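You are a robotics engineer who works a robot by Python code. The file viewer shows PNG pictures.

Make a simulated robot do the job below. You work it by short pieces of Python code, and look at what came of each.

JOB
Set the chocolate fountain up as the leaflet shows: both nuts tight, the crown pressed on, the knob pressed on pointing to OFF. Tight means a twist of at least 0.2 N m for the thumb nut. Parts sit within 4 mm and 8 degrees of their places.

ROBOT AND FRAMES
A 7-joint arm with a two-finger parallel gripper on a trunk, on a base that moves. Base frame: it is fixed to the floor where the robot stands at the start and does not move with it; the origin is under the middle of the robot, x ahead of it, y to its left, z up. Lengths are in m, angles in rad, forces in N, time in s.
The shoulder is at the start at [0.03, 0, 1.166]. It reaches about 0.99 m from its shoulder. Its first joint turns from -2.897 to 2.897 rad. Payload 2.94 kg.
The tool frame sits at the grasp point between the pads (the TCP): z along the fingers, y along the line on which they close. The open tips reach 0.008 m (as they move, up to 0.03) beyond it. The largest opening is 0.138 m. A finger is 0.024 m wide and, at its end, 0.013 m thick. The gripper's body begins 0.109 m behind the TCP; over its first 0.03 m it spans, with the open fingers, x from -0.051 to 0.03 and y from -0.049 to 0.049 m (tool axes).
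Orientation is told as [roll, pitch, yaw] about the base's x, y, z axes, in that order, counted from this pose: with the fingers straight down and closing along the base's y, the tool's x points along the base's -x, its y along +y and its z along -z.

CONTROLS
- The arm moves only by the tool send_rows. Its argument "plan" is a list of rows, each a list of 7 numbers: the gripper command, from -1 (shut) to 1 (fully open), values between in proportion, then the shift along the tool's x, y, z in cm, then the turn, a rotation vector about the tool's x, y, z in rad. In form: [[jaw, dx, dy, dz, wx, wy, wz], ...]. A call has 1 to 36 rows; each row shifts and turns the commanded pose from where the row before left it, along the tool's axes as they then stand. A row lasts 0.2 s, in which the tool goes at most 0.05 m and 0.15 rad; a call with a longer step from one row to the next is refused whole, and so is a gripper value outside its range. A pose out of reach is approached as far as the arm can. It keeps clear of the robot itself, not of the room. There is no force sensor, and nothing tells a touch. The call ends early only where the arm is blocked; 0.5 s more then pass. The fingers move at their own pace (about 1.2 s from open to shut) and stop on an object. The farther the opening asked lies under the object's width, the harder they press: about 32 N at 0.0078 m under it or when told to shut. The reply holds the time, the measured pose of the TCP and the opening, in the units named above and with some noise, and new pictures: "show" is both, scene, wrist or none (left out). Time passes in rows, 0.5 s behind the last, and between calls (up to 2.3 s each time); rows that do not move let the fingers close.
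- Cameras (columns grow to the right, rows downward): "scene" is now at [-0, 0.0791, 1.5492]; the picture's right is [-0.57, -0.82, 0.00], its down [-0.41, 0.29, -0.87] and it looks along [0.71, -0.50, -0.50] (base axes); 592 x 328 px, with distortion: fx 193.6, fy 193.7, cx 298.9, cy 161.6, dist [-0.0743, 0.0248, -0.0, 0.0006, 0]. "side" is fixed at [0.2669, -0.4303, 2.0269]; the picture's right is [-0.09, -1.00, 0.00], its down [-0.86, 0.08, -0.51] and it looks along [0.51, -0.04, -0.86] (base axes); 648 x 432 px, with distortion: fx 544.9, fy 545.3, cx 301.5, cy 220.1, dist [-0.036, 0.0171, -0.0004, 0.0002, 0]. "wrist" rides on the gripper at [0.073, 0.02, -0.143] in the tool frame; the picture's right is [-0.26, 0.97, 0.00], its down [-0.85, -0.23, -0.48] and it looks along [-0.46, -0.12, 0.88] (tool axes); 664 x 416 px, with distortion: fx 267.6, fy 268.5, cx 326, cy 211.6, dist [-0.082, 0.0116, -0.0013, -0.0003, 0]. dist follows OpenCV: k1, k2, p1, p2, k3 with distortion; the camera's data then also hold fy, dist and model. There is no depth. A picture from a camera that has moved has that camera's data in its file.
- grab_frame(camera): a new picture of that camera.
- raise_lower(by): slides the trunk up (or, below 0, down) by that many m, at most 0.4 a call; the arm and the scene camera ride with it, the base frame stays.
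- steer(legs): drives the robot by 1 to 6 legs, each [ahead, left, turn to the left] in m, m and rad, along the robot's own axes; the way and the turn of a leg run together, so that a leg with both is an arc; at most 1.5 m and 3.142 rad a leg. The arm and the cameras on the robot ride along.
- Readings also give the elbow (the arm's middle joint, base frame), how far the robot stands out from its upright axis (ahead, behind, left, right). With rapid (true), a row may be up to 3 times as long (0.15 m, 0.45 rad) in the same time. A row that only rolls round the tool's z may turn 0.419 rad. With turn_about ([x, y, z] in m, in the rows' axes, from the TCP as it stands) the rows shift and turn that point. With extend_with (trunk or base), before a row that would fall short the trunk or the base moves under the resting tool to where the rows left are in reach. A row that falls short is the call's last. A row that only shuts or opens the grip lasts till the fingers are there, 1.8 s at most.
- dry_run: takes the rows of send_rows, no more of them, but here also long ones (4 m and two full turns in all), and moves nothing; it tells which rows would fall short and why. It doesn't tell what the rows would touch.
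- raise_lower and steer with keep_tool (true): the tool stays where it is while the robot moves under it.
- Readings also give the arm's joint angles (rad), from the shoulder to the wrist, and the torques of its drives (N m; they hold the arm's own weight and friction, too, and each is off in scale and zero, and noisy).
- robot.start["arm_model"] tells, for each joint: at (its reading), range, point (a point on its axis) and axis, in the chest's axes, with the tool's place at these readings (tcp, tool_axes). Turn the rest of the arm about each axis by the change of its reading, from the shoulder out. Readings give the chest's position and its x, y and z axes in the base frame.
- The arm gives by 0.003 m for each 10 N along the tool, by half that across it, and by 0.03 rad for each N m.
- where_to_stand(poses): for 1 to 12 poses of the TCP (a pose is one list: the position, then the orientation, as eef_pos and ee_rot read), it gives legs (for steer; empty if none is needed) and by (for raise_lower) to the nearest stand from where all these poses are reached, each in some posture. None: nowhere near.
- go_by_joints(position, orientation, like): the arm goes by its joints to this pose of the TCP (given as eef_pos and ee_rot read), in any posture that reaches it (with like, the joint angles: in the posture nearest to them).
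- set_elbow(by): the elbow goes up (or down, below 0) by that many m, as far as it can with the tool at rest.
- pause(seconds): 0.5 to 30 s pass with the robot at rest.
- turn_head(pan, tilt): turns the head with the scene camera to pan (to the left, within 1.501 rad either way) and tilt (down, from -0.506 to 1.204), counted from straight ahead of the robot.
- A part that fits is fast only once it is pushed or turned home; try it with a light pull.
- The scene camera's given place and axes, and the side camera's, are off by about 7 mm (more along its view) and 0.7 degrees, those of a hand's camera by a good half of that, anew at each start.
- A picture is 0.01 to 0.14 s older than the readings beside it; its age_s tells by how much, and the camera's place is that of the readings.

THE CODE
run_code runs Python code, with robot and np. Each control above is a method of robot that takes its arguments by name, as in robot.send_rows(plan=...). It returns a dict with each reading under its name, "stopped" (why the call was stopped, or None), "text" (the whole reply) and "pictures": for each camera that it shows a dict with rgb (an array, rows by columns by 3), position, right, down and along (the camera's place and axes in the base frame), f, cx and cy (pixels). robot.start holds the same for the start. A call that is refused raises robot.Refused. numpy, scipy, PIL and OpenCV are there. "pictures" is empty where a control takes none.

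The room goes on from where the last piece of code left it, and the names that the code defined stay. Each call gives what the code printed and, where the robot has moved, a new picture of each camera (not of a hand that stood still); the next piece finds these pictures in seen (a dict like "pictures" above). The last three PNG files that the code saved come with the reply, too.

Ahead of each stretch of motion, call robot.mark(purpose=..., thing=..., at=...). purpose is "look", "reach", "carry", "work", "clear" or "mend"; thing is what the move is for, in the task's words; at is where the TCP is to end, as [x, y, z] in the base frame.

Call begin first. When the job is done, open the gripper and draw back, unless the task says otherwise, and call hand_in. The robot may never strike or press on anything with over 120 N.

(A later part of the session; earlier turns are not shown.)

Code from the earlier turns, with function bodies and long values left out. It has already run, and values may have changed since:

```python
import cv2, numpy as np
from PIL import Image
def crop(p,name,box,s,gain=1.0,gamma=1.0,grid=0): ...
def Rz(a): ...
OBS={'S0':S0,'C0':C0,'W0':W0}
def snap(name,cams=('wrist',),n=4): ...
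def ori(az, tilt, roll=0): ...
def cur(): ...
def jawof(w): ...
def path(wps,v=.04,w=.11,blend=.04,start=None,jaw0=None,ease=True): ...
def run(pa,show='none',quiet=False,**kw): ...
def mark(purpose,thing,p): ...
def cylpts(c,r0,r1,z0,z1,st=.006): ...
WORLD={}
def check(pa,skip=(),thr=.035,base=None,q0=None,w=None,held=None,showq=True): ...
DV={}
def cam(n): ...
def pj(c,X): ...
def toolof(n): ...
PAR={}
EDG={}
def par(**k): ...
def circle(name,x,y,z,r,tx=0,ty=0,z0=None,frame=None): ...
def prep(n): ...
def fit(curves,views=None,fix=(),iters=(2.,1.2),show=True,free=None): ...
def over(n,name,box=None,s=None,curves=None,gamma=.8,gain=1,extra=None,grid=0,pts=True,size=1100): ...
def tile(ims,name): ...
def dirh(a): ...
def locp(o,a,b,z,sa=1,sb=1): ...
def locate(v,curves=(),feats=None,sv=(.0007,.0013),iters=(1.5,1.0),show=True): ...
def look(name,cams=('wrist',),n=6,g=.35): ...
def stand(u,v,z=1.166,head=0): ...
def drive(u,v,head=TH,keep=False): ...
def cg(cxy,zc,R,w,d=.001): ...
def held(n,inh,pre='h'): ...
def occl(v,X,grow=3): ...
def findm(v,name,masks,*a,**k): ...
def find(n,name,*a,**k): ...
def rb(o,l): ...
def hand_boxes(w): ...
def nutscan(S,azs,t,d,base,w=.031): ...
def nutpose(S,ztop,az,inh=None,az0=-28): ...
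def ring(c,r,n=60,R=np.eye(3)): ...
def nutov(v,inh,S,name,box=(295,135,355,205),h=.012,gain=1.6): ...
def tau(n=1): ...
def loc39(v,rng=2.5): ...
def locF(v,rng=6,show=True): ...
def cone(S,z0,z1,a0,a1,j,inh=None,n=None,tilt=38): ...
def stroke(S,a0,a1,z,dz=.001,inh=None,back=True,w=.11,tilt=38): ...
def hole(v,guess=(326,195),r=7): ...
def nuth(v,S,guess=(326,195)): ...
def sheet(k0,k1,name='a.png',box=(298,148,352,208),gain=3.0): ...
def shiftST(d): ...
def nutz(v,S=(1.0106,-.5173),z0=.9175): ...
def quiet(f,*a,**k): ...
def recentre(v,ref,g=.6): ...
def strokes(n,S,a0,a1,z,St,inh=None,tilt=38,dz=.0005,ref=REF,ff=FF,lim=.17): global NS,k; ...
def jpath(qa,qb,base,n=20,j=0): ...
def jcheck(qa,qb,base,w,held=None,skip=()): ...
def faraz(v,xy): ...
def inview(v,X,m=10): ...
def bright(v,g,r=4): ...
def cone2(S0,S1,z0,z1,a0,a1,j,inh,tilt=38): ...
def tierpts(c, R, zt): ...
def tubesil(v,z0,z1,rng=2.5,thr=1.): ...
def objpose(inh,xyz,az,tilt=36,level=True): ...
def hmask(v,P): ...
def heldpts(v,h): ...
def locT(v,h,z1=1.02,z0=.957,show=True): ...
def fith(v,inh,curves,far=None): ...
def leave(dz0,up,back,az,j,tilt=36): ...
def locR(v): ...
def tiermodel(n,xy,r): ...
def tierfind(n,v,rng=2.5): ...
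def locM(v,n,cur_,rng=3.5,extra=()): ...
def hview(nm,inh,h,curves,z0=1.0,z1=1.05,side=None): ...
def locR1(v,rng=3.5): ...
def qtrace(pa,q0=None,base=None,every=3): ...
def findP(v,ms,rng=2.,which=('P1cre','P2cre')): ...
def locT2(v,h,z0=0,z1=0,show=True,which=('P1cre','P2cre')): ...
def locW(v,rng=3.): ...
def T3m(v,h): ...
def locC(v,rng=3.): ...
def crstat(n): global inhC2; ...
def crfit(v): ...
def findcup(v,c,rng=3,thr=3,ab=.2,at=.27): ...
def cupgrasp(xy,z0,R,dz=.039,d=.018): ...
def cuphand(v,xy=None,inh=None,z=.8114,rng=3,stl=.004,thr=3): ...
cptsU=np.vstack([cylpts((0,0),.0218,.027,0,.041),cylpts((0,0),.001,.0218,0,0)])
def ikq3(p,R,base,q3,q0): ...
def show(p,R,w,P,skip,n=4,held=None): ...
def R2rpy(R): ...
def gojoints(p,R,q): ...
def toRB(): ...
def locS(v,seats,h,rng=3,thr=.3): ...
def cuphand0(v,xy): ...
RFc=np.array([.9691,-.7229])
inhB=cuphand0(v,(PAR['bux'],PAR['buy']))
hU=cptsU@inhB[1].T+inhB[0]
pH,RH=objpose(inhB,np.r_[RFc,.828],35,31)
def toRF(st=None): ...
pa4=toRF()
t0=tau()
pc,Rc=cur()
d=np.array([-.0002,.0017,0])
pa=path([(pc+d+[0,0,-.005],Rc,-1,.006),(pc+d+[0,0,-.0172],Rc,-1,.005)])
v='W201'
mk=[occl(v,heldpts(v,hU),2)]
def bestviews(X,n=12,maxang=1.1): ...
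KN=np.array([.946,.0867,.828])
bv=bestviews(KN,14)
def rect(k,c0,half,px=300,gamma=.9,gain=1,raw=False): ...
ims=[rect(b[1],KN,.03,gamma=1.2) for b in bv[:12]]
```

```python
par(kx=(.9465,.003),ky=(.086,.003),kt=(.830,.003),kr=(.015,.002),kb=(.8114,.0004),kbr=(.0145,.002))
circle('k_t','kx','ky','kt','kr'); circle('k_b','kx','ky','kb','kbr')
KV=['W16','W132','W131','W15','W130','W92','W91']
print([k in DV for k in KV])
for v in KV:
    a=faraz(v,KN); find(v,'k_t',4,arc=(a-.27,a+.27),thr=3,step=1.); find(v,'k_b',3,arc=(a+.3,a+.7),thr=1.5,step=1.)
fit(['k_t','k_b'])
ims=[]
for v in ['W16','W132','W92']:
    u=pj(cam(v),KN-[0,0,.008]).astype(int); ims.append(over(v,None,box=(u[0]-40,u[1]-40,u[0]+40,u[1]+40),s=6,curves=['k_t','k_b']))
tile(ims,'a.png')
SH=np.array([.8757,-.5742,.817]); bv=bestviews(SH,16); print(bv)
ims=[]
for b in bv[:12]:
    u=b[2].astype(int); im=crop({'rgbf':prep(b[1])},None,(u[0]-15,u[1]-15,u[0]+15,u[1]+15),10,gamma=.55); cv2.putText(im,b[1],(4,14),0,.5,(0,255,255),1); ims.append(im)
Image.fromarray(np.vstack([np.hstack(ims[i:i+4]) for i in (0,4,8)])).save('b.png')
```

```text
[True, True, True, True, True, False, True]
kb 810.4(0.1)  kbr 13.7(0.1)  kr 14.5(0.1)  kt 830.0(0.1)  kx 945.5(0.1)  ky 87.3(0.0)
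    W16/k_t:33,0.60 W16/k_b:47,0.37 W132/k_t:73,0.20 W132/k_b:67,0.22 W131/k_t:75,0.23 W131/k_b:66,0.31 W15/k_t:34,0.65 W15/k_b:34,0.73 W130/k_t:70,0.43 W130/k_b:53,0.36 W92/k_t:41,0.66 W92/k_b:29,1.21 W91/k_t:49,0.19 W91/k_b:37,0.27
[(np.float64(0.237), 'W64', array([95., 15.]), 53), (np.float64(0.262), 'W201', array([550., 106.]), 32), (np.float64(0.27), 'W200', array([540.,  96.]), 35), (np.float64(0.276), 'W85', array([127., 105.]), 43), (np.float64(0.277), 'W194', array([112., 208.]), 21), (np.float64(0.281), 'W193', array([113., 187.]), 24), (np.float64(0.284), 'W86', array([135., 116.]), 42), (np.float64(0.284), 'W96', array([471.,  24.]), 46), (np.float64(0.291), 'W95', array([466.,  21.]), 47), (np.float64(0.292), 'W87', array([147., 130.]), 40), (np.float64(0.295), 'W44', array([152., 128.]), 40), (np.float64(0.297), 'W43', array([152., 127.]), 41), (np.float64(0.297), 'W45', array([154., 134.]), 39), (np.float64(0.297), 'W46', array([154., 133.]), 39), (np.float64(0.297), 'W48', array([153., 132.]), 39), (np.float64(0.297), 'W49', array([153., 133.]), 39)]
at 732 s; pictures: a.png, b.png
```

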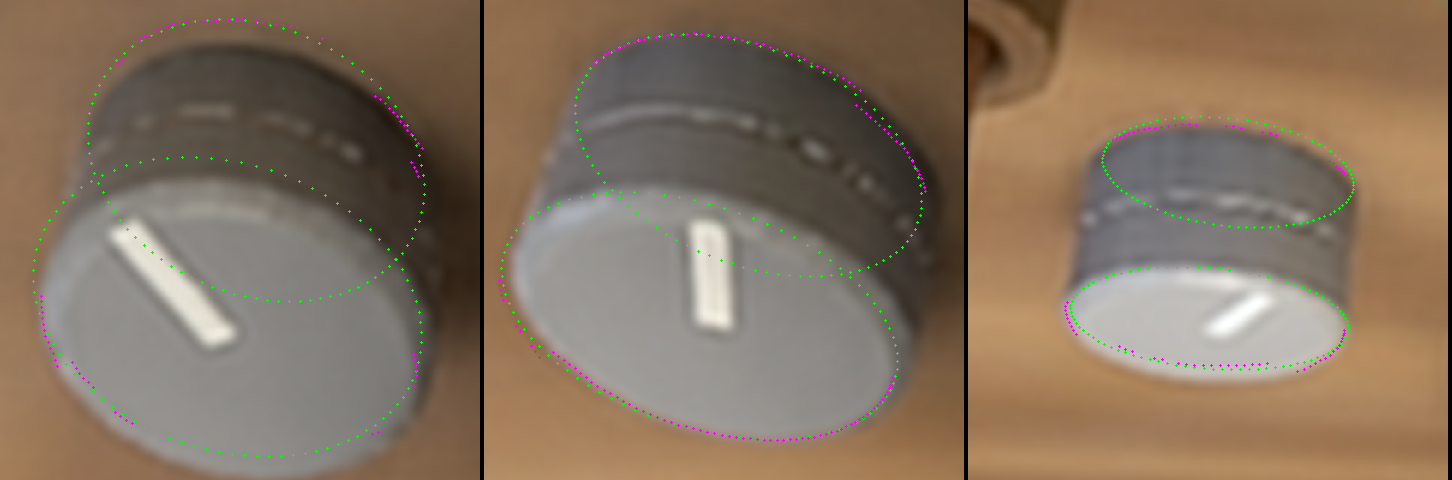

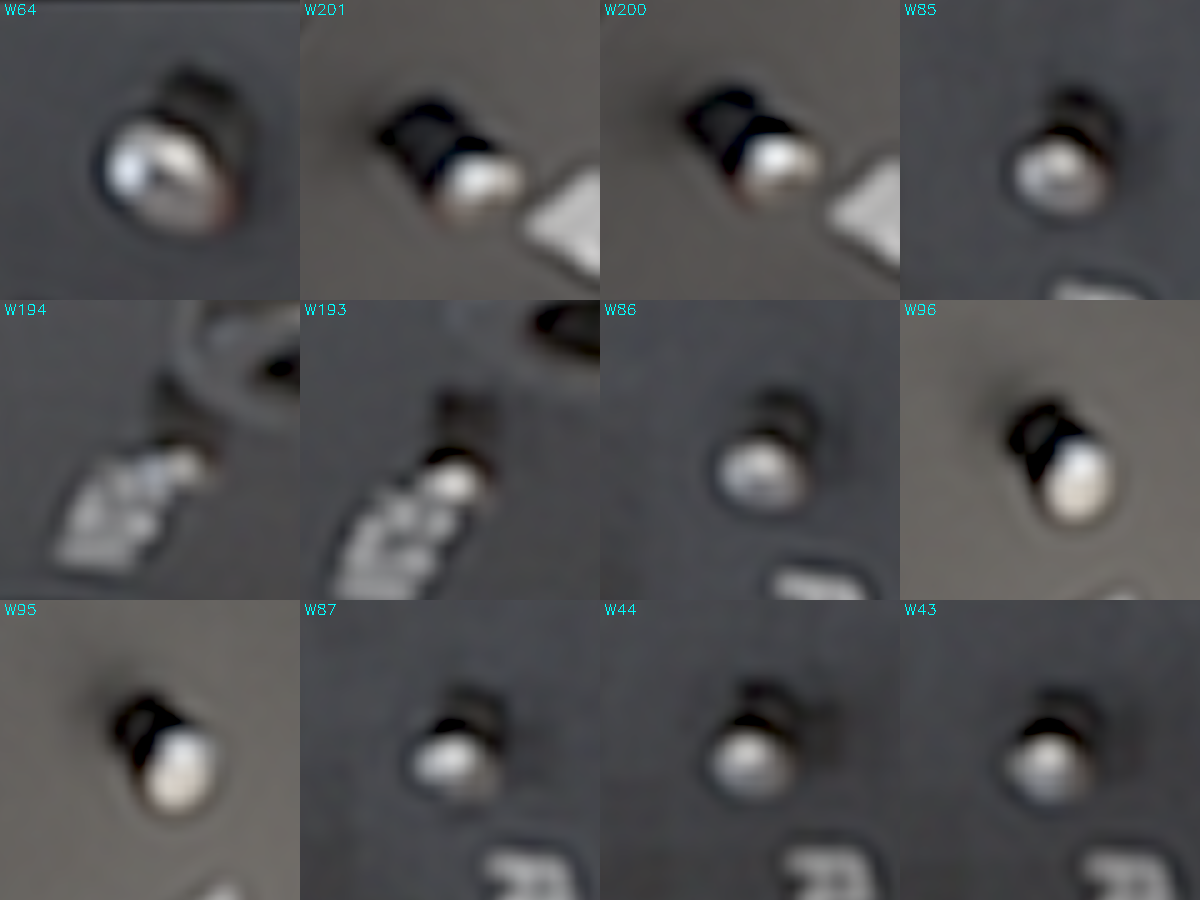

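```python
for v,seats in (('W184',['LF']),('W195',[]),('W182',['LF']),('W183',['LF'])):
    try:
        for it in range(2):
            for s_ in seats: find(v,'in'+s_,2.5,pol=1,thr=.3,step=1.)
            find(v,'Brim',3,pol=0,thr=1.5); locate(v,['in'+s_ for s_ in seats]+['Brim'],sv=(.001,.0015),iters=(1.5,),show=it==1)
    except Exception as e: print(v,e)
SL=locp('f','soa','sob',.838,-1,1); SR=locp('f','soa','sob',.838,-1,-1); print(SL,SR)
par(oLx=(SL[0],.002),oLy=(SL[1],.002),oRx=(SR[0],.002),oRy=(SR[1],.002),oz=(.839,.003),ori_=(.007,.001),oro=(.0105,.002),ob=(.8117,.0004))
for s_ in 'LR':
    circle('oi'+s_,'o%sx'%s_,'o%sy'%s_,'oz','ori_'); circle('oo'+s_,'o%sx'%s_,'o%sy'%s_,'oz','oro'); circle('ob'+s_,'o%sx'%s_,'o%sy'%s_,'ob','oro')
VV=['W64','W85','W86','W44','W95','W96','W193','W200','W184','W182']
ims=[]
for v in VV:
    print(v,v in DV,end=' ')
    for s_,X in (('L',SL),('R',SR)):
        u=pj(cam(v),X-[0,0,.01])
        if 10<u[0]<654 and 10<u[1]<406:
            u=u.astype(int); im=over(v,None,box=(u[0]-30,u[1]-35,u[0]+30,u[1]+35),s=4,curves=['oi'+s_,'oo'+s_,'ob'+s_],gamma=.45); cv2.putText(im,v+s_,(4,14),0,.5,(0,255,255),1); ims.append(im)
while len(ims)%6: ims.append(ims[0]*0)
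Image.fromarray(np.vstack([np.hstack(ims[i:i+6]) for i in range(0,len(ims),6)])).save('a.png')
```

```text
W184 dv [-0.6 -0.8 -0.4 -0.6 -0.4 -0.5] inLF:120,0.29 Brim:76,0.31
W195 dv [-1.   0.4  0.2 -0.2 -0.8 -0.5] Brim:80,0.26
W182 dv [ 0.   0.1 -0.4 -1.7 -0.8 -0.7] inLF:120,0.26 Brim:82,0.37
W183 dv [-0.1  1.3 -0.2 -0.9  0.4 -0. ] inLF:120,0.25 Brim:81,0.36
[ 0.8773 -0.5024  0.838 ] [ 0.8753 -0.6461  0.838 ]
W64 True W85 True W86 True W44 True W95 True W96 True W193 True W200 True W184 True W182 True
at 732 s; pictures: a.png
```

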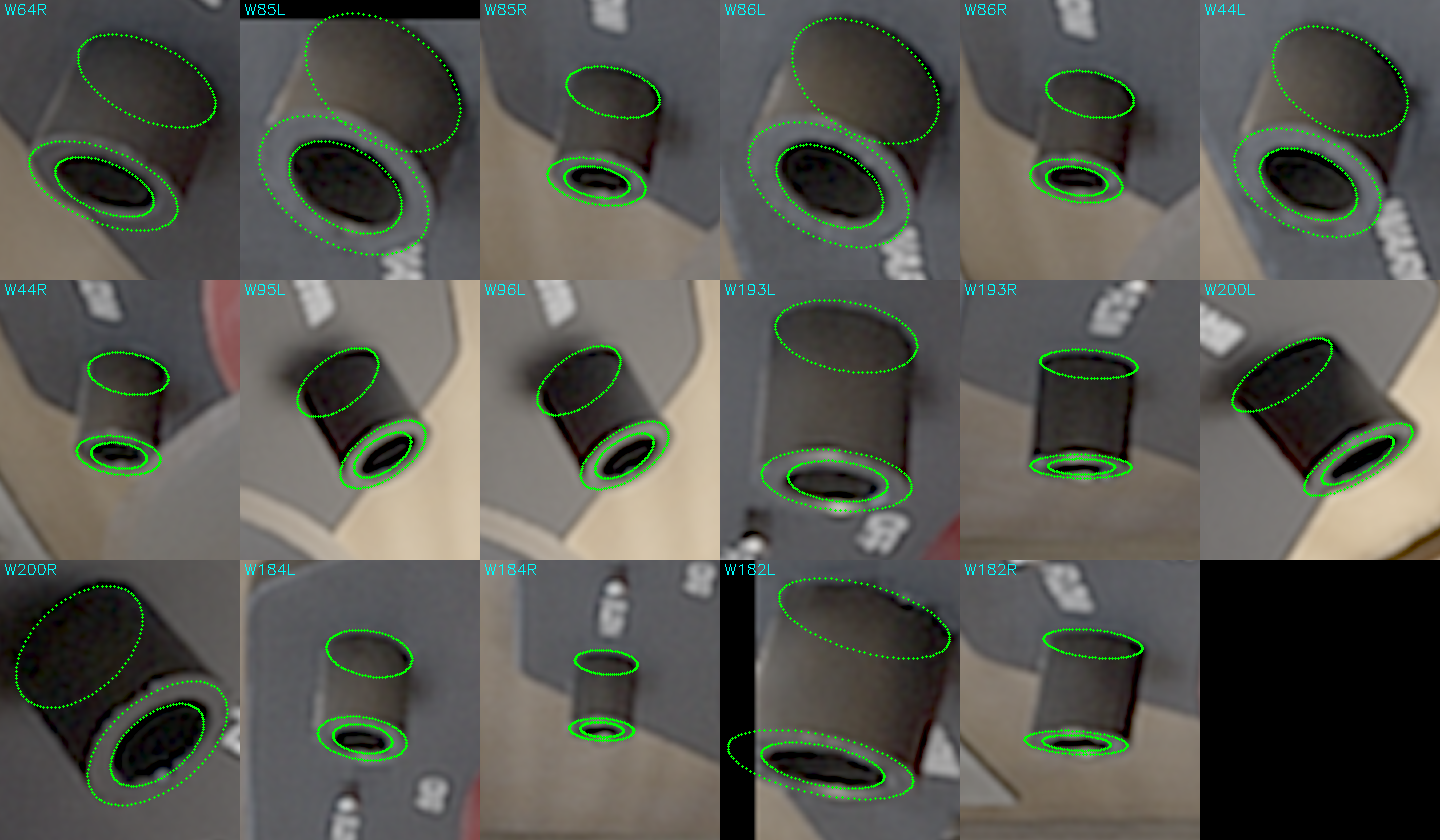

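```python
VV=['W64','W85','W86','W44','W95','W96','W193','W200','W184']
def findsock(v,sides='LR',masks=None,rng=2):
    masks=masks or [np.zeros((416,664),np.uint8)]
    for s_ in sides:
        X=np.array([PAR['o%sx'%s_],PAR['o%sy'%s_],.83]); l=(X-cam(v)['position'])@cam(v)['R']; u=pj(cam(v),X)
        if l[2]>0 and np.hypot(l[0],l[1])<1.6*l[2] and 0<u[0]<664 and 0<u[1]<416:
            a=faraz(v,X); findm(v,'oi'+s_,masks,rng,pol=1,thr=.6,step=1.); findm(v,'oo'+s_,masks,rng,arc=(a+.3,a+.7),pol=-1,thr=.5,step=1.); findm(v,'ob'+s_,masks,rng,arc=(a+.3,a+.7),pol=1,thr=.5,step=1.,wt=.6)
SOC=['oiL','oiR','ooL','ooR','obL','obR']
for v in VV: findsock(v)
fit(SOC,views=VV,show=False)
for it in range(2):
    for v in VV: locate(v,SOC+['Brim','seatLB','seatLF','seatRF','seatRB','inLF','inRF'],sv=(.0015,.0025),iters=(),show=False)
    fit(SOC,views=VV,show=it==1)
mid=np.array([(PAR['oLx']+PAR['oRx'])/2,(PAR['oLy']+PAR['oRy'])/2]); print('mid',mid)
ims=[]
for v in ['W64','W85','W86','W44','W95','W96','W193','W200']:
    u=pj(cam(v),np.r_[mid,.818]).astype(int)
    im=over(v,None,box=(u[0]-12,u[1]-12,u[0]+12,u[1]+12),s=14,curves=[],extra=[np.array([np.r_[mid,z] for z in (.8117,.815,.82,.825)]),ring(np.r_[mid,.8117],.0025)],gamma=.5,grid=4); cv2.putText(im,v,(4,330),0,.5,(0,255,255),1); ims.append(im)
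Image.fromarray(np.vstack([np.hstack(ims[i:i+4]) for i in (0,4)])).save('a.png')
```

```text
oLx 877.4(0.0)  oLy -501.7(0.0)  oRx 875.0(0.0)  oRy -645.6(0.1)  ob 811.6(0.1)  ori_ 7.0(0.0)  oro 10.8(0.0)  oz 838.7(0.0)
    W64/oiR:62,0.26 W64/ooR:42,0.22 W64/obR:40,0.34 W85/oiL:79,0.43 W85/ooL:48,0.16 W85/obL:23,0.27 W85/oiR:37,0.45 W85/ooR:23,0.24 W85/obR:26,0.31 W86/oiL:74,0.30 W86/ooL:49,0.23 W86/obL:46,0.23 W86/oiR:35,0.44 W86/ooR:22,0.28 W86/obR:24,0.24 W44/oiL:66,0.33 W44/ooL:37,0.23 W44/obL:40,0.24 W44/oiR:29,0.45 W44/ooR:18,0.40 W44/obR:22,0.32 W95/oiL:32,0.65 W95/ooL:24,0.16 W95/obL:18,0.15 W96/oiL:27,0.41 W96/ooL:26,0.10 W96/obL:20,0.21 W193/oiL:35,0.29 W193/ooL:27,0.37 W193/obL:30,0.79 W193/oiR:31,0.54 W193/ooR:25,0.50 W193/obR:25,0.10 W200/oiL:39,0.76 W200/ooL:30,0.28 W200/obL:27,0.19 W200/oiR:65,0.40 W200/ooR:46,0.28 W200/obR:25,0.63 W184/oiL:35,0.59 W184/ooL:20,0.28 W184/obL:23,0.38 W184/oiR:23,0.57 W184/ooR:15,0.47 W184/obR:16,0.09
mid [ 0.8762 -0.5737]
at 732 s; pictures: a.png
```

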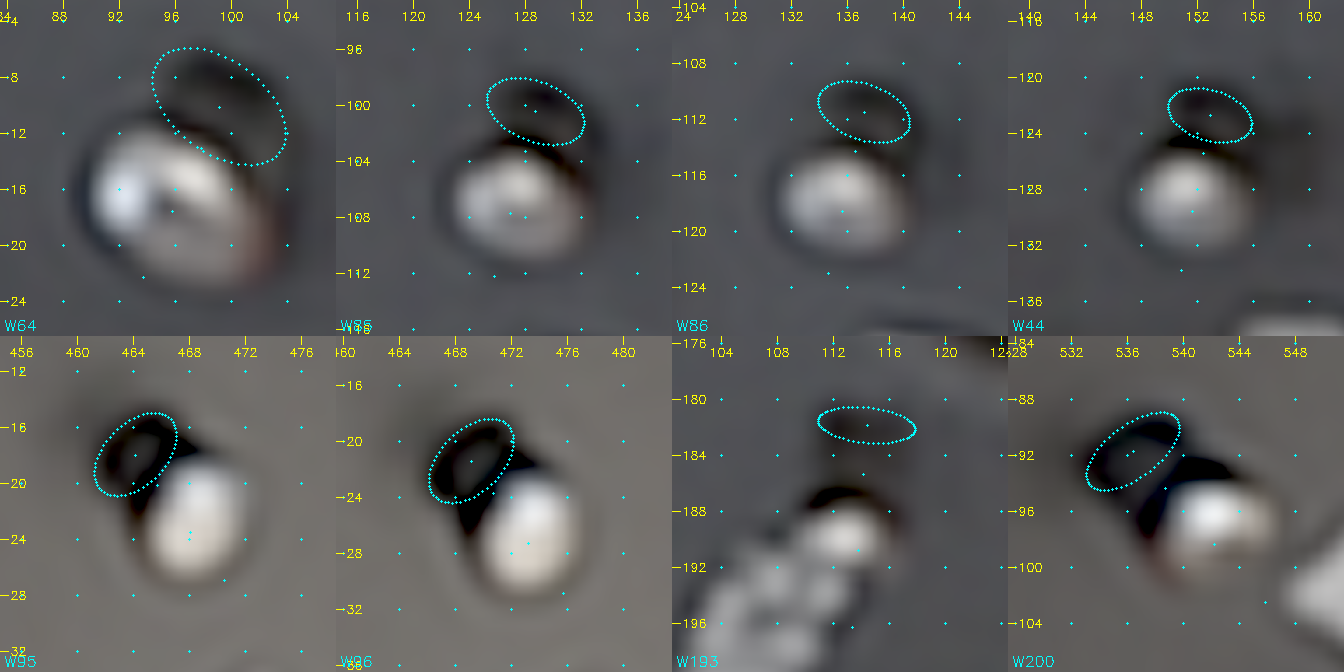

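```python
STUD=mid.copy(); KNc=np.array([.9458,.087])
B=WORLD['base']; print(len(B[(B[:,0]<.9)&(B[:,2]>.82)]))
WORLD['socks']=np.vstack([cylpts((PAR['o%sx'%s_],PAR['o%sy'%s_]),.0108,.0108,.812,.839,.004) for s_ in 'LR'])
for v_ in (-.2,):
  base=stand(.244,v_,1.166)
  for t in (25,35,45,55):
    for az in (-60,-70,-78,-86):
        R=ori(az,t,0); p=cg(STUD,.8152,R,.03); q,e,P=ikq3(p,R,base,0,[.3,1.1,0,1.1,-.9,.8,1.4])
        s1='r%.3f '%np.linalg.norm(P[5]-P[1])+show(p,R,.040,P,('table','base'),3) if e<1e-3 else '--'
        R=ori(az+158,t,0); p=cg(KNc,.8152,R,.03); q2,e,P=ikq3(p,R,base,0,[-.1,1.2,0,.9,.9,.9,-1.4])
        s2='r%.3f '%np.linalg.norm(P[5]-P[1])+show(p,R,.044,P,('table','tray','knob'),1) if e<1e-3 else '--'
        print(t,az,s1,q.round(1),'|',s2,q2.round(1))
```

```text
72
25 -60 r0.612 -7:leaflet/wrist 5:bowl/link 30:socks/tip [ 0.5  1.1  0.   1.3 -0.5  0.5  1. ] | r0.712 10:forkR/body [-0.2  1.5  0.   0.3  0.5  1.3 -1.6]
25 -70 r0.625 0:bowl/link 9:leaflet/wrist 25:T1/body [ 0.4  1.1  0.   1.2 -0.6  0.6  1.2] | r0.693 5:forkR/body [-0.2  1.3  0.   0.7  0.5  1.  -1.5]
25 -78 r0.637 -3:bowl/link 19:T1/body 21:leaflet/forearm [ 0.4  1.1  0.   1.1 -0.6  0.7  1.3] | r0.677 1:forkR/body [-0.3  1.3  0.   0.8  0.5  0.9 -1.4]
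25 -86 r0.651 -5:bowl/link 14:T1/body 27:leaflet/forearm [ 0.4  1.2  0.   1.  -0.5  0.8  1.5] | r0.663 -2:forkR/body [-0.3  1.2  0.   0.9  0.5  0.8 -1.3]
35 -60 r0.578 -36:leaflet/wrist 19:bowl/link 24:socks/k1 [ 0.4  1.   0.   1.4 -1.2  0.4  1.7] | r0.712 15:forkR/k1 [-0.2  1.6  0.   0.3  0.6  1.3 -1.7]
35 -70 r0.596 -8:leaflet/wrist 11:bowl/link 29:socks/k1 [ 0.4  1.1  0.   1.4 -1.   0.5  1.7] | r0.684 10:forkR/k1 [-0.2  1.3  0.   0.8  0.7  1.  -1.7]
35 -78 r0.614 4:bowl/link 10:leaflet/forearm 32:socks/k1 [ 0.4  1.1  0.   1.3 -0.9  0.6  1.7] | r0.662 7:forkR/body [-0.2  1.2  0.   1.   0.8  0.9 -1.7]
35 -86 r0.634 0:bowl/link 24:T1/body 24:leaflet/forearm [ 0.3  1.2  0.   1.1 -0.9  0.8  1.8] | r0.642 0:forkR/body [-0.2  1.2  0.   1.1  0.8  0.7 -1.7]
45 -60 r0.552 -17:leaflet/wrist 16:socks/k1 33:bowl/k2 [ 0.4  1.   0.   1.6 -1.8  0.5  2.4] | -- [-0.1  1.6  0.   0.2  0.8  1.4 -1.8]
45 -70 r0.576 11:leaflet/wrist 21:socks/k1 25:bowl/link [ 0.3  1.1  0.   1.5 -1.5  0.6  2.2] | r0.682 10:forkR/k1 [-0.1  1.4  0.   0.8  0.9  1.1 -1.9]
45 -78 r0.599 18:bowl/link 24:socks/tip 30:leaflet/forearm [ 0.3  1.1  0.   1.3 -1.3  0.7  2.1] | r0.654 6:forkR/k1 [-0.1  1.3  0.   1.   1.   0.9 -2. ]
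45 -86 r0.625 10:bowl/link 27:socks/k2 30:leaflet/tip [ 0.3  1.2  0.   1.2 -1.1  0.8  2.1] | r0.628 5:forkR/link [-0.1  1.2  0.   1.2  1.2  0.8 -2. ]
55 -60 r0.536 4:leaflet/wrist 9:socks/tip 41:bowl/k1 [ 0.3  1.1  0.   1.6 -2.1  0.7  2.7] | -- [-0.1  1.6  0.   0.4  1.   1.4 -1.9]
55 -70 r0.566 12:socks/tip 32:leaflet/tip 36:bowl/k1 [ 0.3  1.1  0.   1.5 -1.8  0.7  2.5] | r0.686 10:forkR/k1 [-0.1  1.4  0.   0.7  1.1  1.2 -2.1]
55 -78 r0.593 14:socks/tip 31:leaflet/tip 31:bowl/k2 [ 0.2  1.2  0.   1.4 -1.5  0.8  2.4] | r0.654 6:forkR/k1 [-0.1  1.3  0.   1.   1.2  1.  -2.2]
55 -86 r0.623 16:socks/k2 23:bowl/body 30:leaflet/tip [ 0.2  1.2  0.   1.2 -1.3  0.9  2.3] | r0.623 1:forkR/k1 [-0.1  1.2  0.   1.2  1.4  0.9 -2.3]
at 732 s; pictures: none, as the robot has not moved
```

```python
FR=np.array([.8833,.0656]); FL=np.array([.8849,.2464])
print(bestviews(np.r_[FR,.86],10)); print(bestviews(np.r_[FL,.86],8))
def forkview(v,F,s=None,gamma=.8,H=900):
    U=pj(cam(v),np.array([np.r_[F,.805],np.r_[F,.97]])); box=(int(U[:,0].min()-28),int(max(0,U[:,1].min()-12)),int(U[:,0].max()+28),int(min(416,U[:,1].max()+8)))
    ex=[np.array([np.r_[F,z] for z in np.arange(.81,.971,.01)])]
    im=over(v,None,box=box,s=H/(box[3]-box[1]),curves=[],extra=ex,gamma=gamma,grid=20); cv2.putText(im,v,(4,H-10),0,.5,(0,255,255),1); return im
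tile([forkview(v,FR) for v in ['W180','W181','W92']]+[forkview('W180',FL)],'a.png')
```

```text
[(np.float64(0.153), 'W92', array([ 91., 221.]), 22), (np.float64(0.153), 'W93', array([ 91., 221.]), 22), (np.float64(0.168), 'W15', array([85., 76.]), 48), (np.float64(0.187), 'W91', array([127., 139.]), 37), (np.float64(0.236), 'W154', array([369., 257.]), 15), (np.float64(0.249), 'W185', array([242., 204.]), 28), (np.float64(0.26), 'W153', array([359., 216.]), 24), (np.float64(0.263), 'W181', array([ 98., 256.]), 15), (np.float64(0.273), 'W28', array([467., 119.]), 27), (np.float64(0.273), 'W29', array([467., 119.]), 27)]
[(np.float64(0.124), 'W132', array([509.,  65.]), 38), (np.float64(0.126), 'W131', array([506.,  61.]), 39), (np.float64(0.17), 'W130', array([446.,  17.]), 51), (np.float64(0.245), 'W181', array([324., 235.]), 16), (np.float64(0.265), 'W180', array([321., 205.]), 22), (np.float64(0.309), 'W154', array([567., 218.]), 12), (np.float64(0.328), 'W153', array([538., 182.]), 19), (np.float64(0.429), 'W27', array([597.,  77.]), 23)]
at 732 s; pictures: a.png
```

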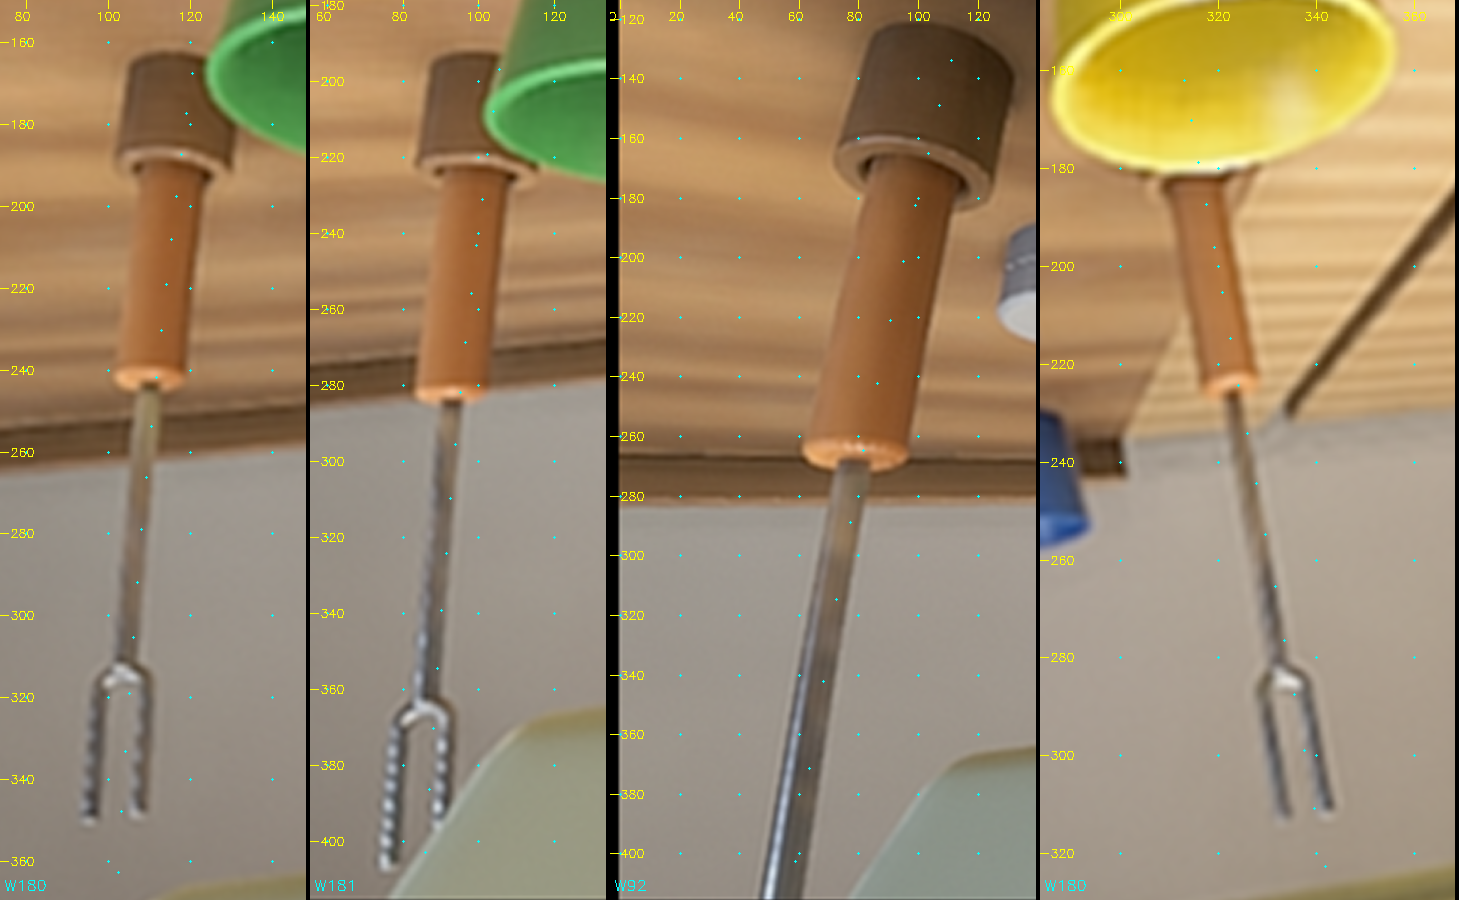

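```python
ims=[]
for F,nm in ((FR,'R'),(FL,'L')):
    bv=bestviews(np.r_[F,.955],6); print(nm,bv)
    for b in bv[:6]:
        u=b[2].astype(int); im=over(b[1],None,box=(u[0]-30,u[1]-35,u[0]+30,u[1]+35),s=4,curves=[],extra=[np.array([np.r_[F,.962]+[0,t,0] for t in np.linspace(-.006,.006,7)])],gamma=.7,grid=10); cv2.putText(im,b[1]+nm,(4,270),0,.5,(0,255,255),1); ims.append(im)
while len(ims)%6: ims.append(ims[0]*0)
Image.fromarray(np.vstack([np.hstack(ims[i:i+6]) for i in range(0,len(ims),6)])).save('a.png')
im=crop({'rgbf':prep('W2')},None,(140,25,370,115),6.4,gamma=.8); Image.fromarray(im[::-1,::-1]).save('b.png')
tile([crop({'rgbf':prep('S161')},None,(70,225,190,290),8,gamma=.9)],'c.png')
```

```text
R [(np.float64(0.15), 'W91', array([ 95., 318.]), 7), (np.float64(0.224), 'W14', array([185.,  81.]), 59), (np.float64(0.245), 'W28', array([509., 221.]), 6), (np.float64(0.245), 'W29', array([508., 221.]), 6), (np.float64(0.26), 'W180', array([104., 340.]), 1), (np.float64(0.271), 'W90', array([473.,  52.]), 42)]
L [(np.float64(0.113), 'W130', array([551., 171.]), 19), (np.float64(0.246), 'W180', array([339., 305.]), 1), (np.float64(0.304), 'W154', array([627., 329.]), -6), (np.float64(0.31), 'W153', array([589., 276.]), 2), (np.float64(0.337), 'W198', array([467.,  36.]), 50), (np.float64(0.402), 'W27', array([642., 152.]), 10)]
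at 732 s; pictures: a.png, b.png, c.png
```

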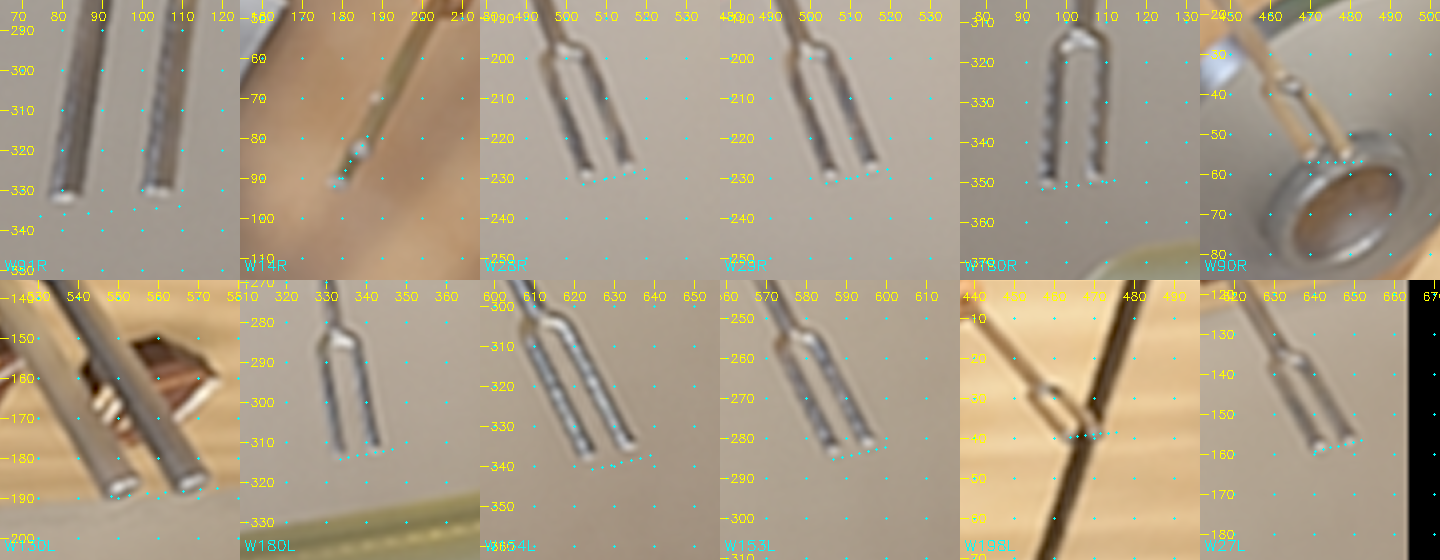

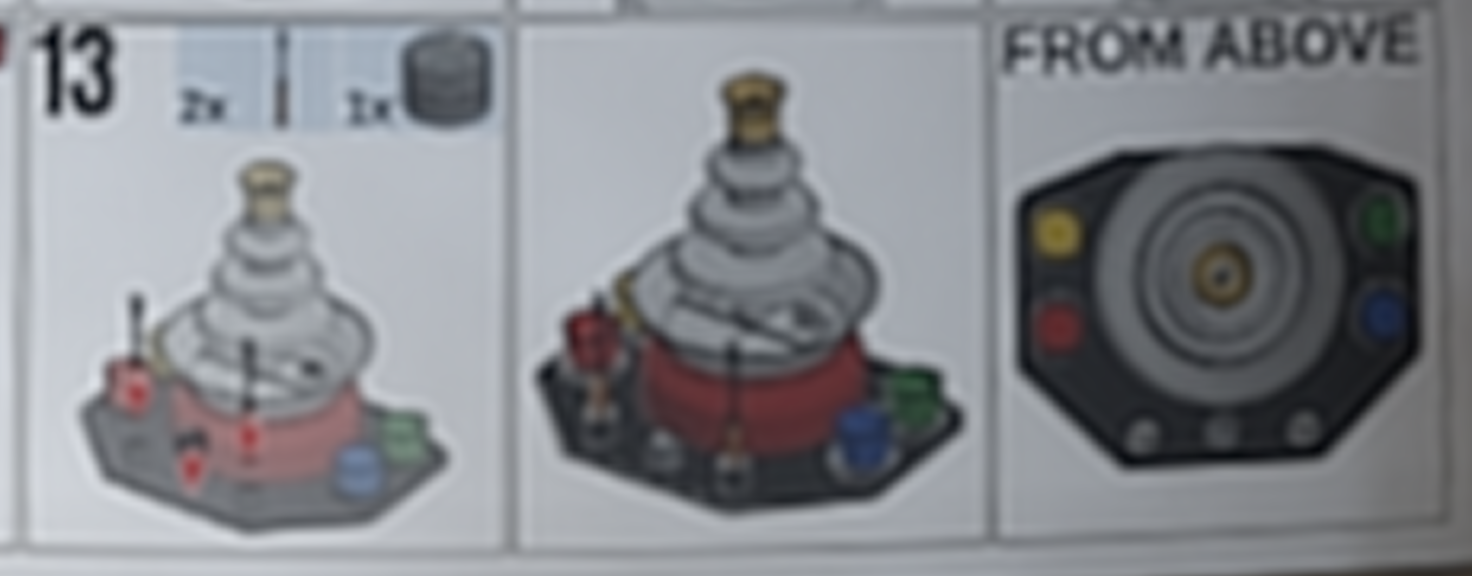

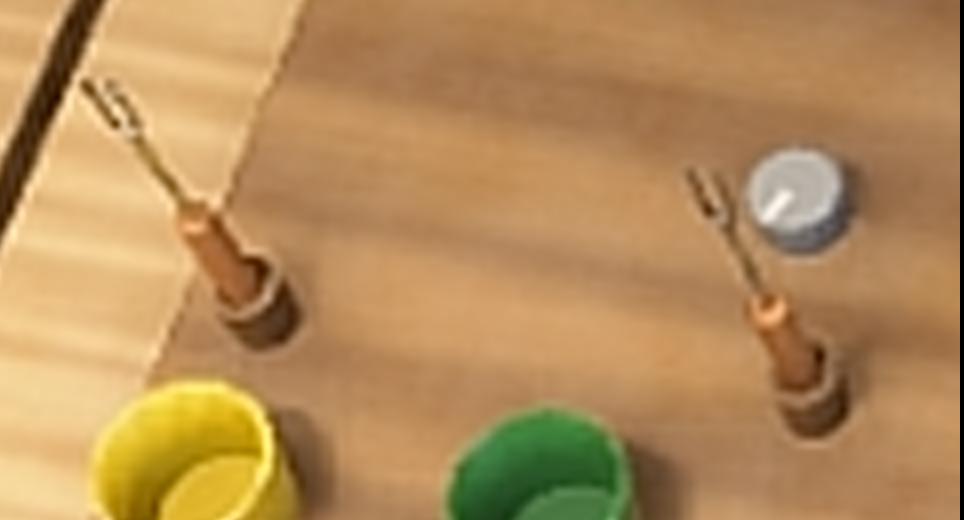

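```python
OR=np.array([PAR['oRx'],PAR['oRy']]); OL=np.array([PAR['oLx'],PAR['oLy']])
def both(F,O,az,t,base,skipF,q0a=[-.6,1.1,0,1.1,.5,.7,-.5],q0b=[.3,1.1,0,1.1,.5,.7,-.5]):
    R=ori(az,t,0); p=cg(O,.848,R,.012); q,e,P=ikq3(p,R,base,0,q0b)
    s1='r%.3f '%np.linalg.norm(P[5]-P[1])+show(p,R,.026,P,('table','base','socks'),2) if e<1e-3 else '--'
    p=p+[0,0,.035]; q_,e,P=ikq3(p,R,base,0,q)
    s1+=' / '+show(p,R,.012,P,('table','base','socks'),1) if e<1e-3 else ''
    p=cg(F,.848,R,.012); q2,e,P=ikq3(p,R,base,0,q0a)
    s2='r%.3f '%np.linalg.norm(P[5]-P[1])+show(p,R,.034,P,('table','tray',skipF),1) if e<1e-3 else '--'
    print(t,az,s1,q.round(1),'|',s2,q2.round(1))
for v_ in (-.5,-.38):
    print('R stand',v_)
    for t in (10,20,30):
        for az in (30,55,75): both(FR,OR,az,t,stand(.244,v_,1.166),'forkR')
for v_ in (-.2,-.1):
    print('L stand',v_)
    for t in (10,20,30,40):
        for az in (-20,-45,-65): both(FL,OL,az,t,stand(.244,v_,1.166),'forkL',[-.6,1.2,0,.9,-.5,.9,1.2],[.3,1.1,0,1.1,-.5,.7,.8])
```

```text
R stand -0.5
10 30 r0.589 2:leaflet/cam 27:bowl/k2 / -9:leaflet/cam [ 0.3  0.9  0.   1.4  0.2  0.7 -0.9] | -- [-0.8  1.4  0.   0.4 -0.   1.1  0.2]
10 55 r0.605 16:bowl/k2 20:leaflet/cam / 4:leaflet/cam [ 0.3  1.   0.   1.3  0.2  0.8 -1.4] | -- [-0.7  1.5  0.   0.3  0.   1.2 -0.2]
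10 75 r0.619 8:bowl/k2 42:leaflet/body / 9:bowl/k1 [ 0.3  1.   0.   1.2  0.2  0.9 -1.7] | -- [-0.7  1.5  0.   0.3  0.1  1.2 -0.6]
20 30 r0.556 -12:leaflet/wrist 37:bowl/k1 / -13:leaflet/cam [ 0.4  0.9  0.   1.5  0.5  0.6 -1.3] | -- [-0.8  1.6  0.   0.1 -0.1  1.1  0.3]
20 55 r0.592 8:leaflet/wrist 27:bowl/k1 / 1:leaflet/cam [ 0.4  0.9  0.   1.4  0.5  0.8 -1.7] | -- [-0.7  1.5  0.   0.3  0.1  1.  -0.3]
20 75 r0.624 19:bowl/k2 30:leaflet/wrist / 14:bowl/k1 [ 0.4  1.   0.   1.2  0.4  1.  -1.9] | -- [-0.7  1.5  0.   0.3  0.2  1.1 -0.7]
30 30 r0.528 -49:leaflet/wrist 44:bowl/k1 / -16:leaflet/cam [ 0.4  0.9  0.   1.7  1.   0.5 -1.8] | r0.697 42:knob/tip [-0.8  1.3  0.   0.6 -0.2  0.7  0.4]
30 55 r0.584 -17:leaflet/wrist 34:bowl/k1 / -1:leaflet/wrist [ 0.5  1.   0.   1.4  0.7  0.8 -2. ] | r0.696 36:knob/tip [-0.7  1.3  0.   0.6  0.2  0.7 -0.4]
30 75 r0.633 19:leaflet/wrist 26:bowl/k1 / 20:bowl/k1 [ 0.5  1.1  0.   1.1  0.6  1.1 -2.1] | -- [-0.6  1.5  0.   0.3  0.4  1.  -0.8]
R stand -0.38
10 30 r0.634 2:leaflet/cam 27:bowl/k2 / -9:leaflet/cam [ 0.5  1.   0.   1.1  0.2  0.9 -1.1] | r0.713 35:knob/tip [-0.6  1.5  0.   0.2 -0.   1.3  0.1]
10 55 r0.651 16:bowl/k2 20:leaflet/cam / 4:leaflet/cam [ 0.5  1.1  0.   1.   0.2  1.  -1.5] | -- [-0.6  1.5  0.   0.2  0.1  1.3 -0.4]
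10 75 r0.665 8:bowl/k2 42:leaflet/body / 9:bowl/k1 [ 0.5  1.1  0.   0.9  0.2  1.1 -1.9] | -- [-0.6  1.5  0.   0.3  0.1  1.3 -0.7]
20 30 r0.608 -12:leaflet/wrist 37:bowl/k1 / -13:leaflet/cam [ 0.5  1.   0.   1.3  0.5  0.7 -1.4] | r0.664 38:knob/tip [-0.6  1.2  0.   0.9 -0.1  0.7  0.2]
20 55 r0.646 8:leaflet/wrist 27:bowl/k1 / 1:leaflet/cam [ 0.6  1.1  0.   1.1  0.4  1.  -1.7] | r0.669 32:knob/tip [-0.6  1.2  0.   0.9  0.2  0.7 -0.5]
20 75 r0.678 19:bowl/k2 30:leaflet/wrist / 14:bowl/k1 [ 0.6  1.2  0.   0.8  0.4  1.2 -2. ] | r0.686 30:knob/tip [-0.5  1.2  0.   0.7  0.3  0.9 -0.9]
30 30 r0.587 -49:leaflet/wrist 44:bowl/k1 / -16:leaflet/cam [ 0.6  1.   0.   1.4  0.8  0.7 -1.7] | r0.617 42:knob/tip [-0.7  1.   0.   1.2 -0.2  0.3  0.3]
30 55 r0.647 -17:leaflet/wrist 34:bowl/k1 / -1:leaflet/wrist [ 0.6  1.1  0.   1.1  0.6  1.1 -1.9] | r0.625 36:knob/tip [-0.6  1.1  0.   1.2  0.5  0.4 -0.8]
30 75 r0.695 19:leaflet/wrist 26:bowl/k1 / 20:bowl/k1 [ 0.6  1.3  0.   0.6  0.5  1.4 -2.1] | r0.653 32:knob/tip [-0.5  1.1  0.   1.   0.6  0.7 -1.2]
L stand -0.2
10 -20 r0.634 10:leaflet/cam 25:bowl/k2 / 0:leaflet/cam [ 0.5  1.   0.   1.1  0.   0.8 -0.1] | -- [-0.7  1.5  0.   0.1 -0.1  1.4  1. ]
10 -45 r0.636 22:bowl/k2 28:leaflet/wrist / 16:bowl/k1 [ 0.4  1.   0.   1.1 -0.1  0.8  0.4] | -- [-0.7  1.5  0.   0.1 -0.2  1.4  1.5]
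10 -65 r0.643 13:bowl/k2 35:leaflet/body / 11:bowl/k1 [ 0.4  1.1  0.   1.1 -0.2  0.9  0.8] | -- [-0.7  1.5  0.   0.1 -0.2  1.5  1.8]
20 -20 r0.584 -17:leaflet/wrist 35:bowl/k1 / -9:leaflet/cam [ 0.5  0.9  0.   1.4  0.1  0.5 -0.2] | r0.710 122:knob/tip [-0.7  1.4  0.   0.4 -0.3  1.2  1.2]
20 -45 r0.588 -2:leaflet/wrist 32:bowl/k1 / 1:leaflet/body [ 0.4  0.9  0.   1.4 -0.3  0.5  0.6] | -- [-0.8  1.6  0.   0.1 -0.3  1.4  1.6]
20 -65 r0.606 17:leaflet/wrist 24:bowl/k2 / 15:leaflet/body [ 0.4  1.   0.   1.3 -0.4  0.6  1.1] | -- [-0.7  1.6  0.   0.1 -0.3  1.5  1.9]
30 -20 r0.538 -45:leaflet/wrist 43:bowl/k1 / -16:leaflet/wrist [ 0.5  0.9  0.   1.6  0.5  0.1 -0.6] | r0.690 123:knob/tip [-0.8  1.3  0.   0.7 -0.6  1.   1.4]
30 -45 r0.545 -29:leaflet/wrist 40:bowl/k1 / -10:leaflet/wrist [ 0.4  0.9  0.   1.6 -0.8  0.3  1.2] | -- [-0.8  1.6  0.   0.2 -0.5  1.4  1.7]
30 -65 r0.573 9:leaflet/wrist 31:bowl/k1 / 11:leaflet/body [ 0.3  0.9  0.   1.5 -0.8  0.5  1.5] | -- [-0.8  1.6  0.   0.1 -0.5  1.6  2. ]
40 -20 r0.498 -27:leaflet/wrist 49:bowl/k1 / -16:leaflet/body [ 0.5  0.9  0.   1.8 -0.5 -0.2  0.4] | r0.676 126:knob/tip [-0.9  1.3  0.   0.8 -0.8  0.9  1.7]
40 -45 r0.509 -14:leaflet/wrist 46:bowl/k1 / -12:leaflet/wrist [ 0.3  0.9  0.   1.7 -2.   0.3  2.3] | -- [-0.9  1.5  0.   0.3 -0.7  1.4  1.8]
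40 -65 r0.548 26:leaflet/body 38:bowl/k1 / 10:leaflet/body [ 0.3  0.9  0.   1.6 -1.3  0.5  2.1] | -- [-0.9  1.6  0.   0.2 -0.6  1.6  2. ]
L stand -0.1
10 -20 r0.685 10:leaflet/cam 25:bowl/k2 / 0:leaflet/cam [ 0.6  1.2  0.   0.8  0.1  1.  -0.3] | r0.677 120:knob/tip [-0.6  1.2  0.   0.8 -0.2  1.   1. ]
10 -45 r0.685 22:bowl/k2 28:leaflet/wrist / 16:bowl/k1 [ 0.6  1.2  0.   0.8 -0.   1.   0.2] | r0.693 126:knob/tip [-0.6  1.3  0.   0.7 -0.2  1.2  1.4]
10 -65 r0.690 13:bowl/k2 35:leaflet/body / 11:bowl/k1 [ 0.6  1.3  0.   0.7 -0.1  1.   0.6] | r0.707 132:forkR/body [-0.6  1.4  0.   0.5 -0.2  1.3  1.8]
20 -20 r0.636 -17:leaflet/wrist 35:bowl/k1 / -9:leaflet/cam [ 0.6  1.1  0.   1.1  0.2  0.6 -0.4] | r0.647 122:knob/tip [-0.6  1.1  0.   1.1 -0.4  0.8  1.2]
20 -45 r0.635 -2:leaflet/wrist 32:bowl/k1 / 1:leaflet/body [ 0.6  1.1  0.   1.1 -0.1  0.6  0.3] | r0.684 127:knob/tip [-0.6  1.2  0.   0.8 -0.4  1.1  1.6]
20 -65 r0.648 17:leaflet/wrist 24:bowl/k2 / 15:leaflet/body [ 0.5  1.1  0.   1.1 -0.3  0.7  0.8] | -- [-0.6  1.5  0.   0.2 -0.3  1.5  1.8]
30 -20 r0.591 -45:leaflet/wrist 43:bowl/k1 / -16:leaflet/wrist [ 0.6  1.   0.   1.4  0.5  0.3 -0.7] | r0.622 123:knob/tip [-0.7  1.1  0.   1.2 -0.7  0.7  1.5]
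30 -45 r0.590 -29:leaflet/wrist 40:bowl/k1 / -10:leaflet/wrist [ 0.5  1.   0.   1.4 -0.4  0.3  0.6] | r0.680 130:knob/tip [-0.7  1.3  0.   0.8 -0.6  1.1  1.8]
30 -65 r0.611 9:leaflet/wrist 31:bowl/k1 / 11:leaflet/body [ 0.5  1.   0.   1.3 -0.7  0.5  1.2] | -- [-0.7  1.5  0.   0.3 -0.5  1.5  1.9]
40 -20 r0.553 -27:leaflet/wrist 49:bowl/k1 / -16:leaflet/body [ 0.7  0.9  0.   1.6 -1.4 -0.2  1.1] | r0.605 126:knob/tip [-0.8  1.1  0.   1.3 -1.1  0.7  1.9]
40 -45 r0.551 -14:leaflet/wrist 46:bowl/k1 / -12:leaflet/wrist [ 0.5  0.9  0.   1.6 -1.9  0.2  2.1] | r0.682 132:knob/tip [-0.8  1.3  0.   0.8 -0.8  1.2  1.9]
40 -65 r0.581 26:leaflet/body 38:bowl/k1 / 10:leaflet/body [ 0.4  1.   0.   1.4 -1.3  0.5  1.8] | -- [-0.8  1.5  0.   0.4 -0.7  1.5  2. ]
at 732 s; pictures: none, as the robot has not moved
```

```python
def forkpts(F,z0=.8114,yaw=0):
    P_=np.vstack([cylpts((0,0),.0057,.0057,0,.070,.004),cylpts((0,0),.002,.002,.07,.126,.004),cylpts((0,.0045),.0012,.0012,.124,.151,.004),cylpts((0,-.0045),.0012,.0012,.124,.151,.004)])
    return P_@Rz(yaw).T+np.r_[F[:2],z0]
WORLD['holders']=np.vstack([cylpts(F,.0105,.0105,.811,.833,.004) for F in (FR,FL)]); WORLD['forkR']=forkpts(FR); WORLD['forkL']=forkpts(FL)
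WORLD['knob']=cylpts(KNc,.0148,.0148,.811,.83,.004)
JR=jawof(.064); JF=jawof(.040)
pc,Rc=cur(); f=dirh(35)
a_=[(pc+[0,0,.0018],Rc,-1),(pc+[0,0,.0018],Rc,JR)]
w_=[(pc+[0,0,.018]-.008*f,Rc,JR,.012),(pc+[-.002,-.016,.06],Rc,JR,.025),(np.array([.96,-.745,1.04]),ori(30,30,0),JR),(np.array([.895,-.66,1.13]),ori(24,28,0),JF),(np.array([.87,-.52,1.13]),ori(28,26,0),JF)]
pa1=a_+path(w_,start=a_[-1][:2],jaw0=JR,v=.045)
check(pa1,thr=.05); q1=qtrace(pa1)
bF=stand(.244,-.38); sh=np.array([0,.12,0])
AF,TF=72,24; RF_=ori(AF,TF,0); GF=cg(FR,.848,RF_,.012); preF=GF-.05*RF_[:,2]+[0,0,-.008]
def toF(st=None): return path([(np.array([.86,-.20,1.06]),ori(52,25,0),JF),(preF+[-.008,-.035,.05],RF_,JF),(preF,RF_,JF,.025)],start=st,jaw0=JF,v=.045)
pa2=toF((pa1[-1][0]+sh,pa1[-1][1])); check(pa2,q0=q1,base=bF,thr=.06); q2=qtrace(pa2,q1,bF)
pa3=path([(GF,RF_,JF,.015)],start=pa2[-1][:2],jaw0=JF); check(pa3,q0=q2,base=bF,thr=.05); q3=qtrace(pa3,q2,bF)
hF=(forkpts(FR)-GF)@RF_
PF=cg(OR,.848,RF_,.012)
pa4=path([(GF+[0,0,.035],RF_,-1,.02),(GF+[-.004,-.03,.09],RF_,-1),(np.array([.865,-.25,1.04]),RF_,-1),(np.array([.868,-.50,1.05]),RF_,-1),(PF+[0,-.004,.16],RF_,-1),(PF+[0,-.006,.08],RF_,-1),(PF+[0,0,.036],RF_,-1,.02)],start=(GF,RF_),jaw0=-1,v=.045)
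check(pa4,q0=q3,base=bF,thr=.06,w=.012,held=hF,skip=('forkR',)); q4=qtrace(pa4,q3,bF)
```

```text
rows 16 ik err 0.0002 reach 0.658 q [-0.04  0.39 -0.26  1.61  0.51  0.84 -0.96] {'cRF': (3, 'tip', 2), 'base': (15, 'tip', 1), 'bowl': (19, 'tip', 5), 'cRB': (22, 'tip', 1), 'leaflet': (24, 'forearm', 0), 'table': (35, 'tip', 1), 'right': (42, 'wrist', 5)}
   max step [0.08 0.12 0.03 0.13 0.04 0.05 0.08] end [-0.04  0.39 -0.26  1.61  0.51  0.84 -0.96]
rows 15 ik err 0.0002 reach 0.652 q [-0.52  1.07 -0.01  1.03  0.41  0.77 -1.  ] {'forkR': (18, 'tip', 14), 'holders': (54, 'tip', 14)}
   max step [0.04 0.08 0.04 0.11 0.02 0.02 0.03] end [-0.52  1.07 -0.01  1.03  0.41  0.77 -1.  ]
rows 5 ik err 0.0002 reach 0.668 q [-0.54  1.18 -0.01  0.91  0.41  0.77 -0.98] {'forkR': (15, 'tip', 4), 'holders': (17, 'tip', 4), 'knob': (29, 'tip', 4), 'tray': (36, 'tip', 4), 'table': (47, 'tip', 4)}
   max step [0.01 0.04 0.   0.04 0.   0.   0.01] end [-0.54  1.18 -0.01  0.91  0.41  0.77 -0.98]
rows 25 ik err 0.0002 reach 0.685 q [ 0.56  1.17 -0.04  0.83  0.46  1.3  -2.  ] {'holders': (4, 'held', 1), 'tray': (6, 'held', 0), 'socks': (10, 'held', 24), 'base': (11, 'held', 24), 'bowl': (15, 'tip', 22), 'table': (17, 'held', 0), 'leaflet': (17, 'cam', 21), 'knob': (41, 'tip', 0), 'T1': (53, 'tip', 21), 'T2': (59, 'tip', 18)}
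   max step [0.07 0.09 0.02 0.16 0.01 0.09 0.08] end [ 0.56  1.17 -0.04  0.83  0.46  1.3  -2.  ]
at 732 s; pictures: none, as the robot has not moved
```

```python
mark('clear','blue cup',pa1[-1][0]); run(pa1); snap('202',n=8)
mark('reach','fork',GF); drive(.244,-.38)
pa2=toF(); check(pa2,thr=.06); run(pa2); look('203')
v='W203'
over(v,'a.png',box=(0,0,664,416),s=2,curves=['k_t','k_b'],extra=[ring(np.r_[FR,.8815],.0057),ring(np.r_[FR,.832],.0105),ring(np.r_[FR,.8114],.0105)],pts=False)
over('W202','b.png',box=(100,0,450,240),s=4,curves=['inRF','inRB','Brim','oiL','oiR'],extra=[ring(np.r_[RFc,.8535],.0268)],gamma=.5)
```

```text
t 735.8 stopped None tcp(T) [ 0.8723 -0.5212  1.1295] err mm [ 2.3 -1.2 -0.5] rad [-0.005 -0.004 -0.006] w 0.0394 
  q [-0.03, 0.389, -0.237, 1.616, 0.494, 0.833, -0.942] tau [0.58, -15.09, 0.17, -8.94, 0.58, -0.36, -0.12] chest [ 0.2424 -0.4968  1.1652] elbow [ 0.4404 -0.4989  1.4862]
t 737.6 stopped None tcp(T) [ 0.8719 -0.402   1.13  ] err mm [ 0.3 -2.2 -1. ] rad [-0.004 -0.004 -0.005] w 0.0394 
  q [-0.028, 0.389, -0.237, 1.616, 0.496, 0.833, -0.944] tau [0.8, -15.37, 0.17, -8.66, 0.58, -0.36, -0.12] chest [ 0.244  -0.3805  1.1662] elbow [ 0.441  -0.3828  1.4852]
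  head 0.0014037574127495345 [0.665, 0.283, 0.283, 0.283]
rows 15 ik err 0.0002 reach 0.652 q [-0.51  1.07  0.01  1.03  0.39  0.77 -0.99] {'forkR': (18, 'tip', 14), 'holders': (54, 'tip', 14)}
t 741.0 stopped None tcp(T) [0.8792 0.0415 0.912 ] err mm [ 2.7 -3.3 -4.4] rad [-0.002 -0.001 -0.004] w 0.0394 
  q [-0.496, 1.077, 0.024, 1.016, 0.37, 0.77, -0.979] tau [1.13, -23.78, 1.2, -8.07, 0.47, -0.49, -0.13] chest [ 0.244  -0.38    1.1662] elbow [ 0.5645 -0.22    1.3041]
W203 tool [0.877  0.0422 0.9136] tool-cmd [ 0.4 -2.6 -2.8] [-3.3 -0.9 -4.3]
at 741 s; pictures: scene, wrist, side, a.png, b.png
```

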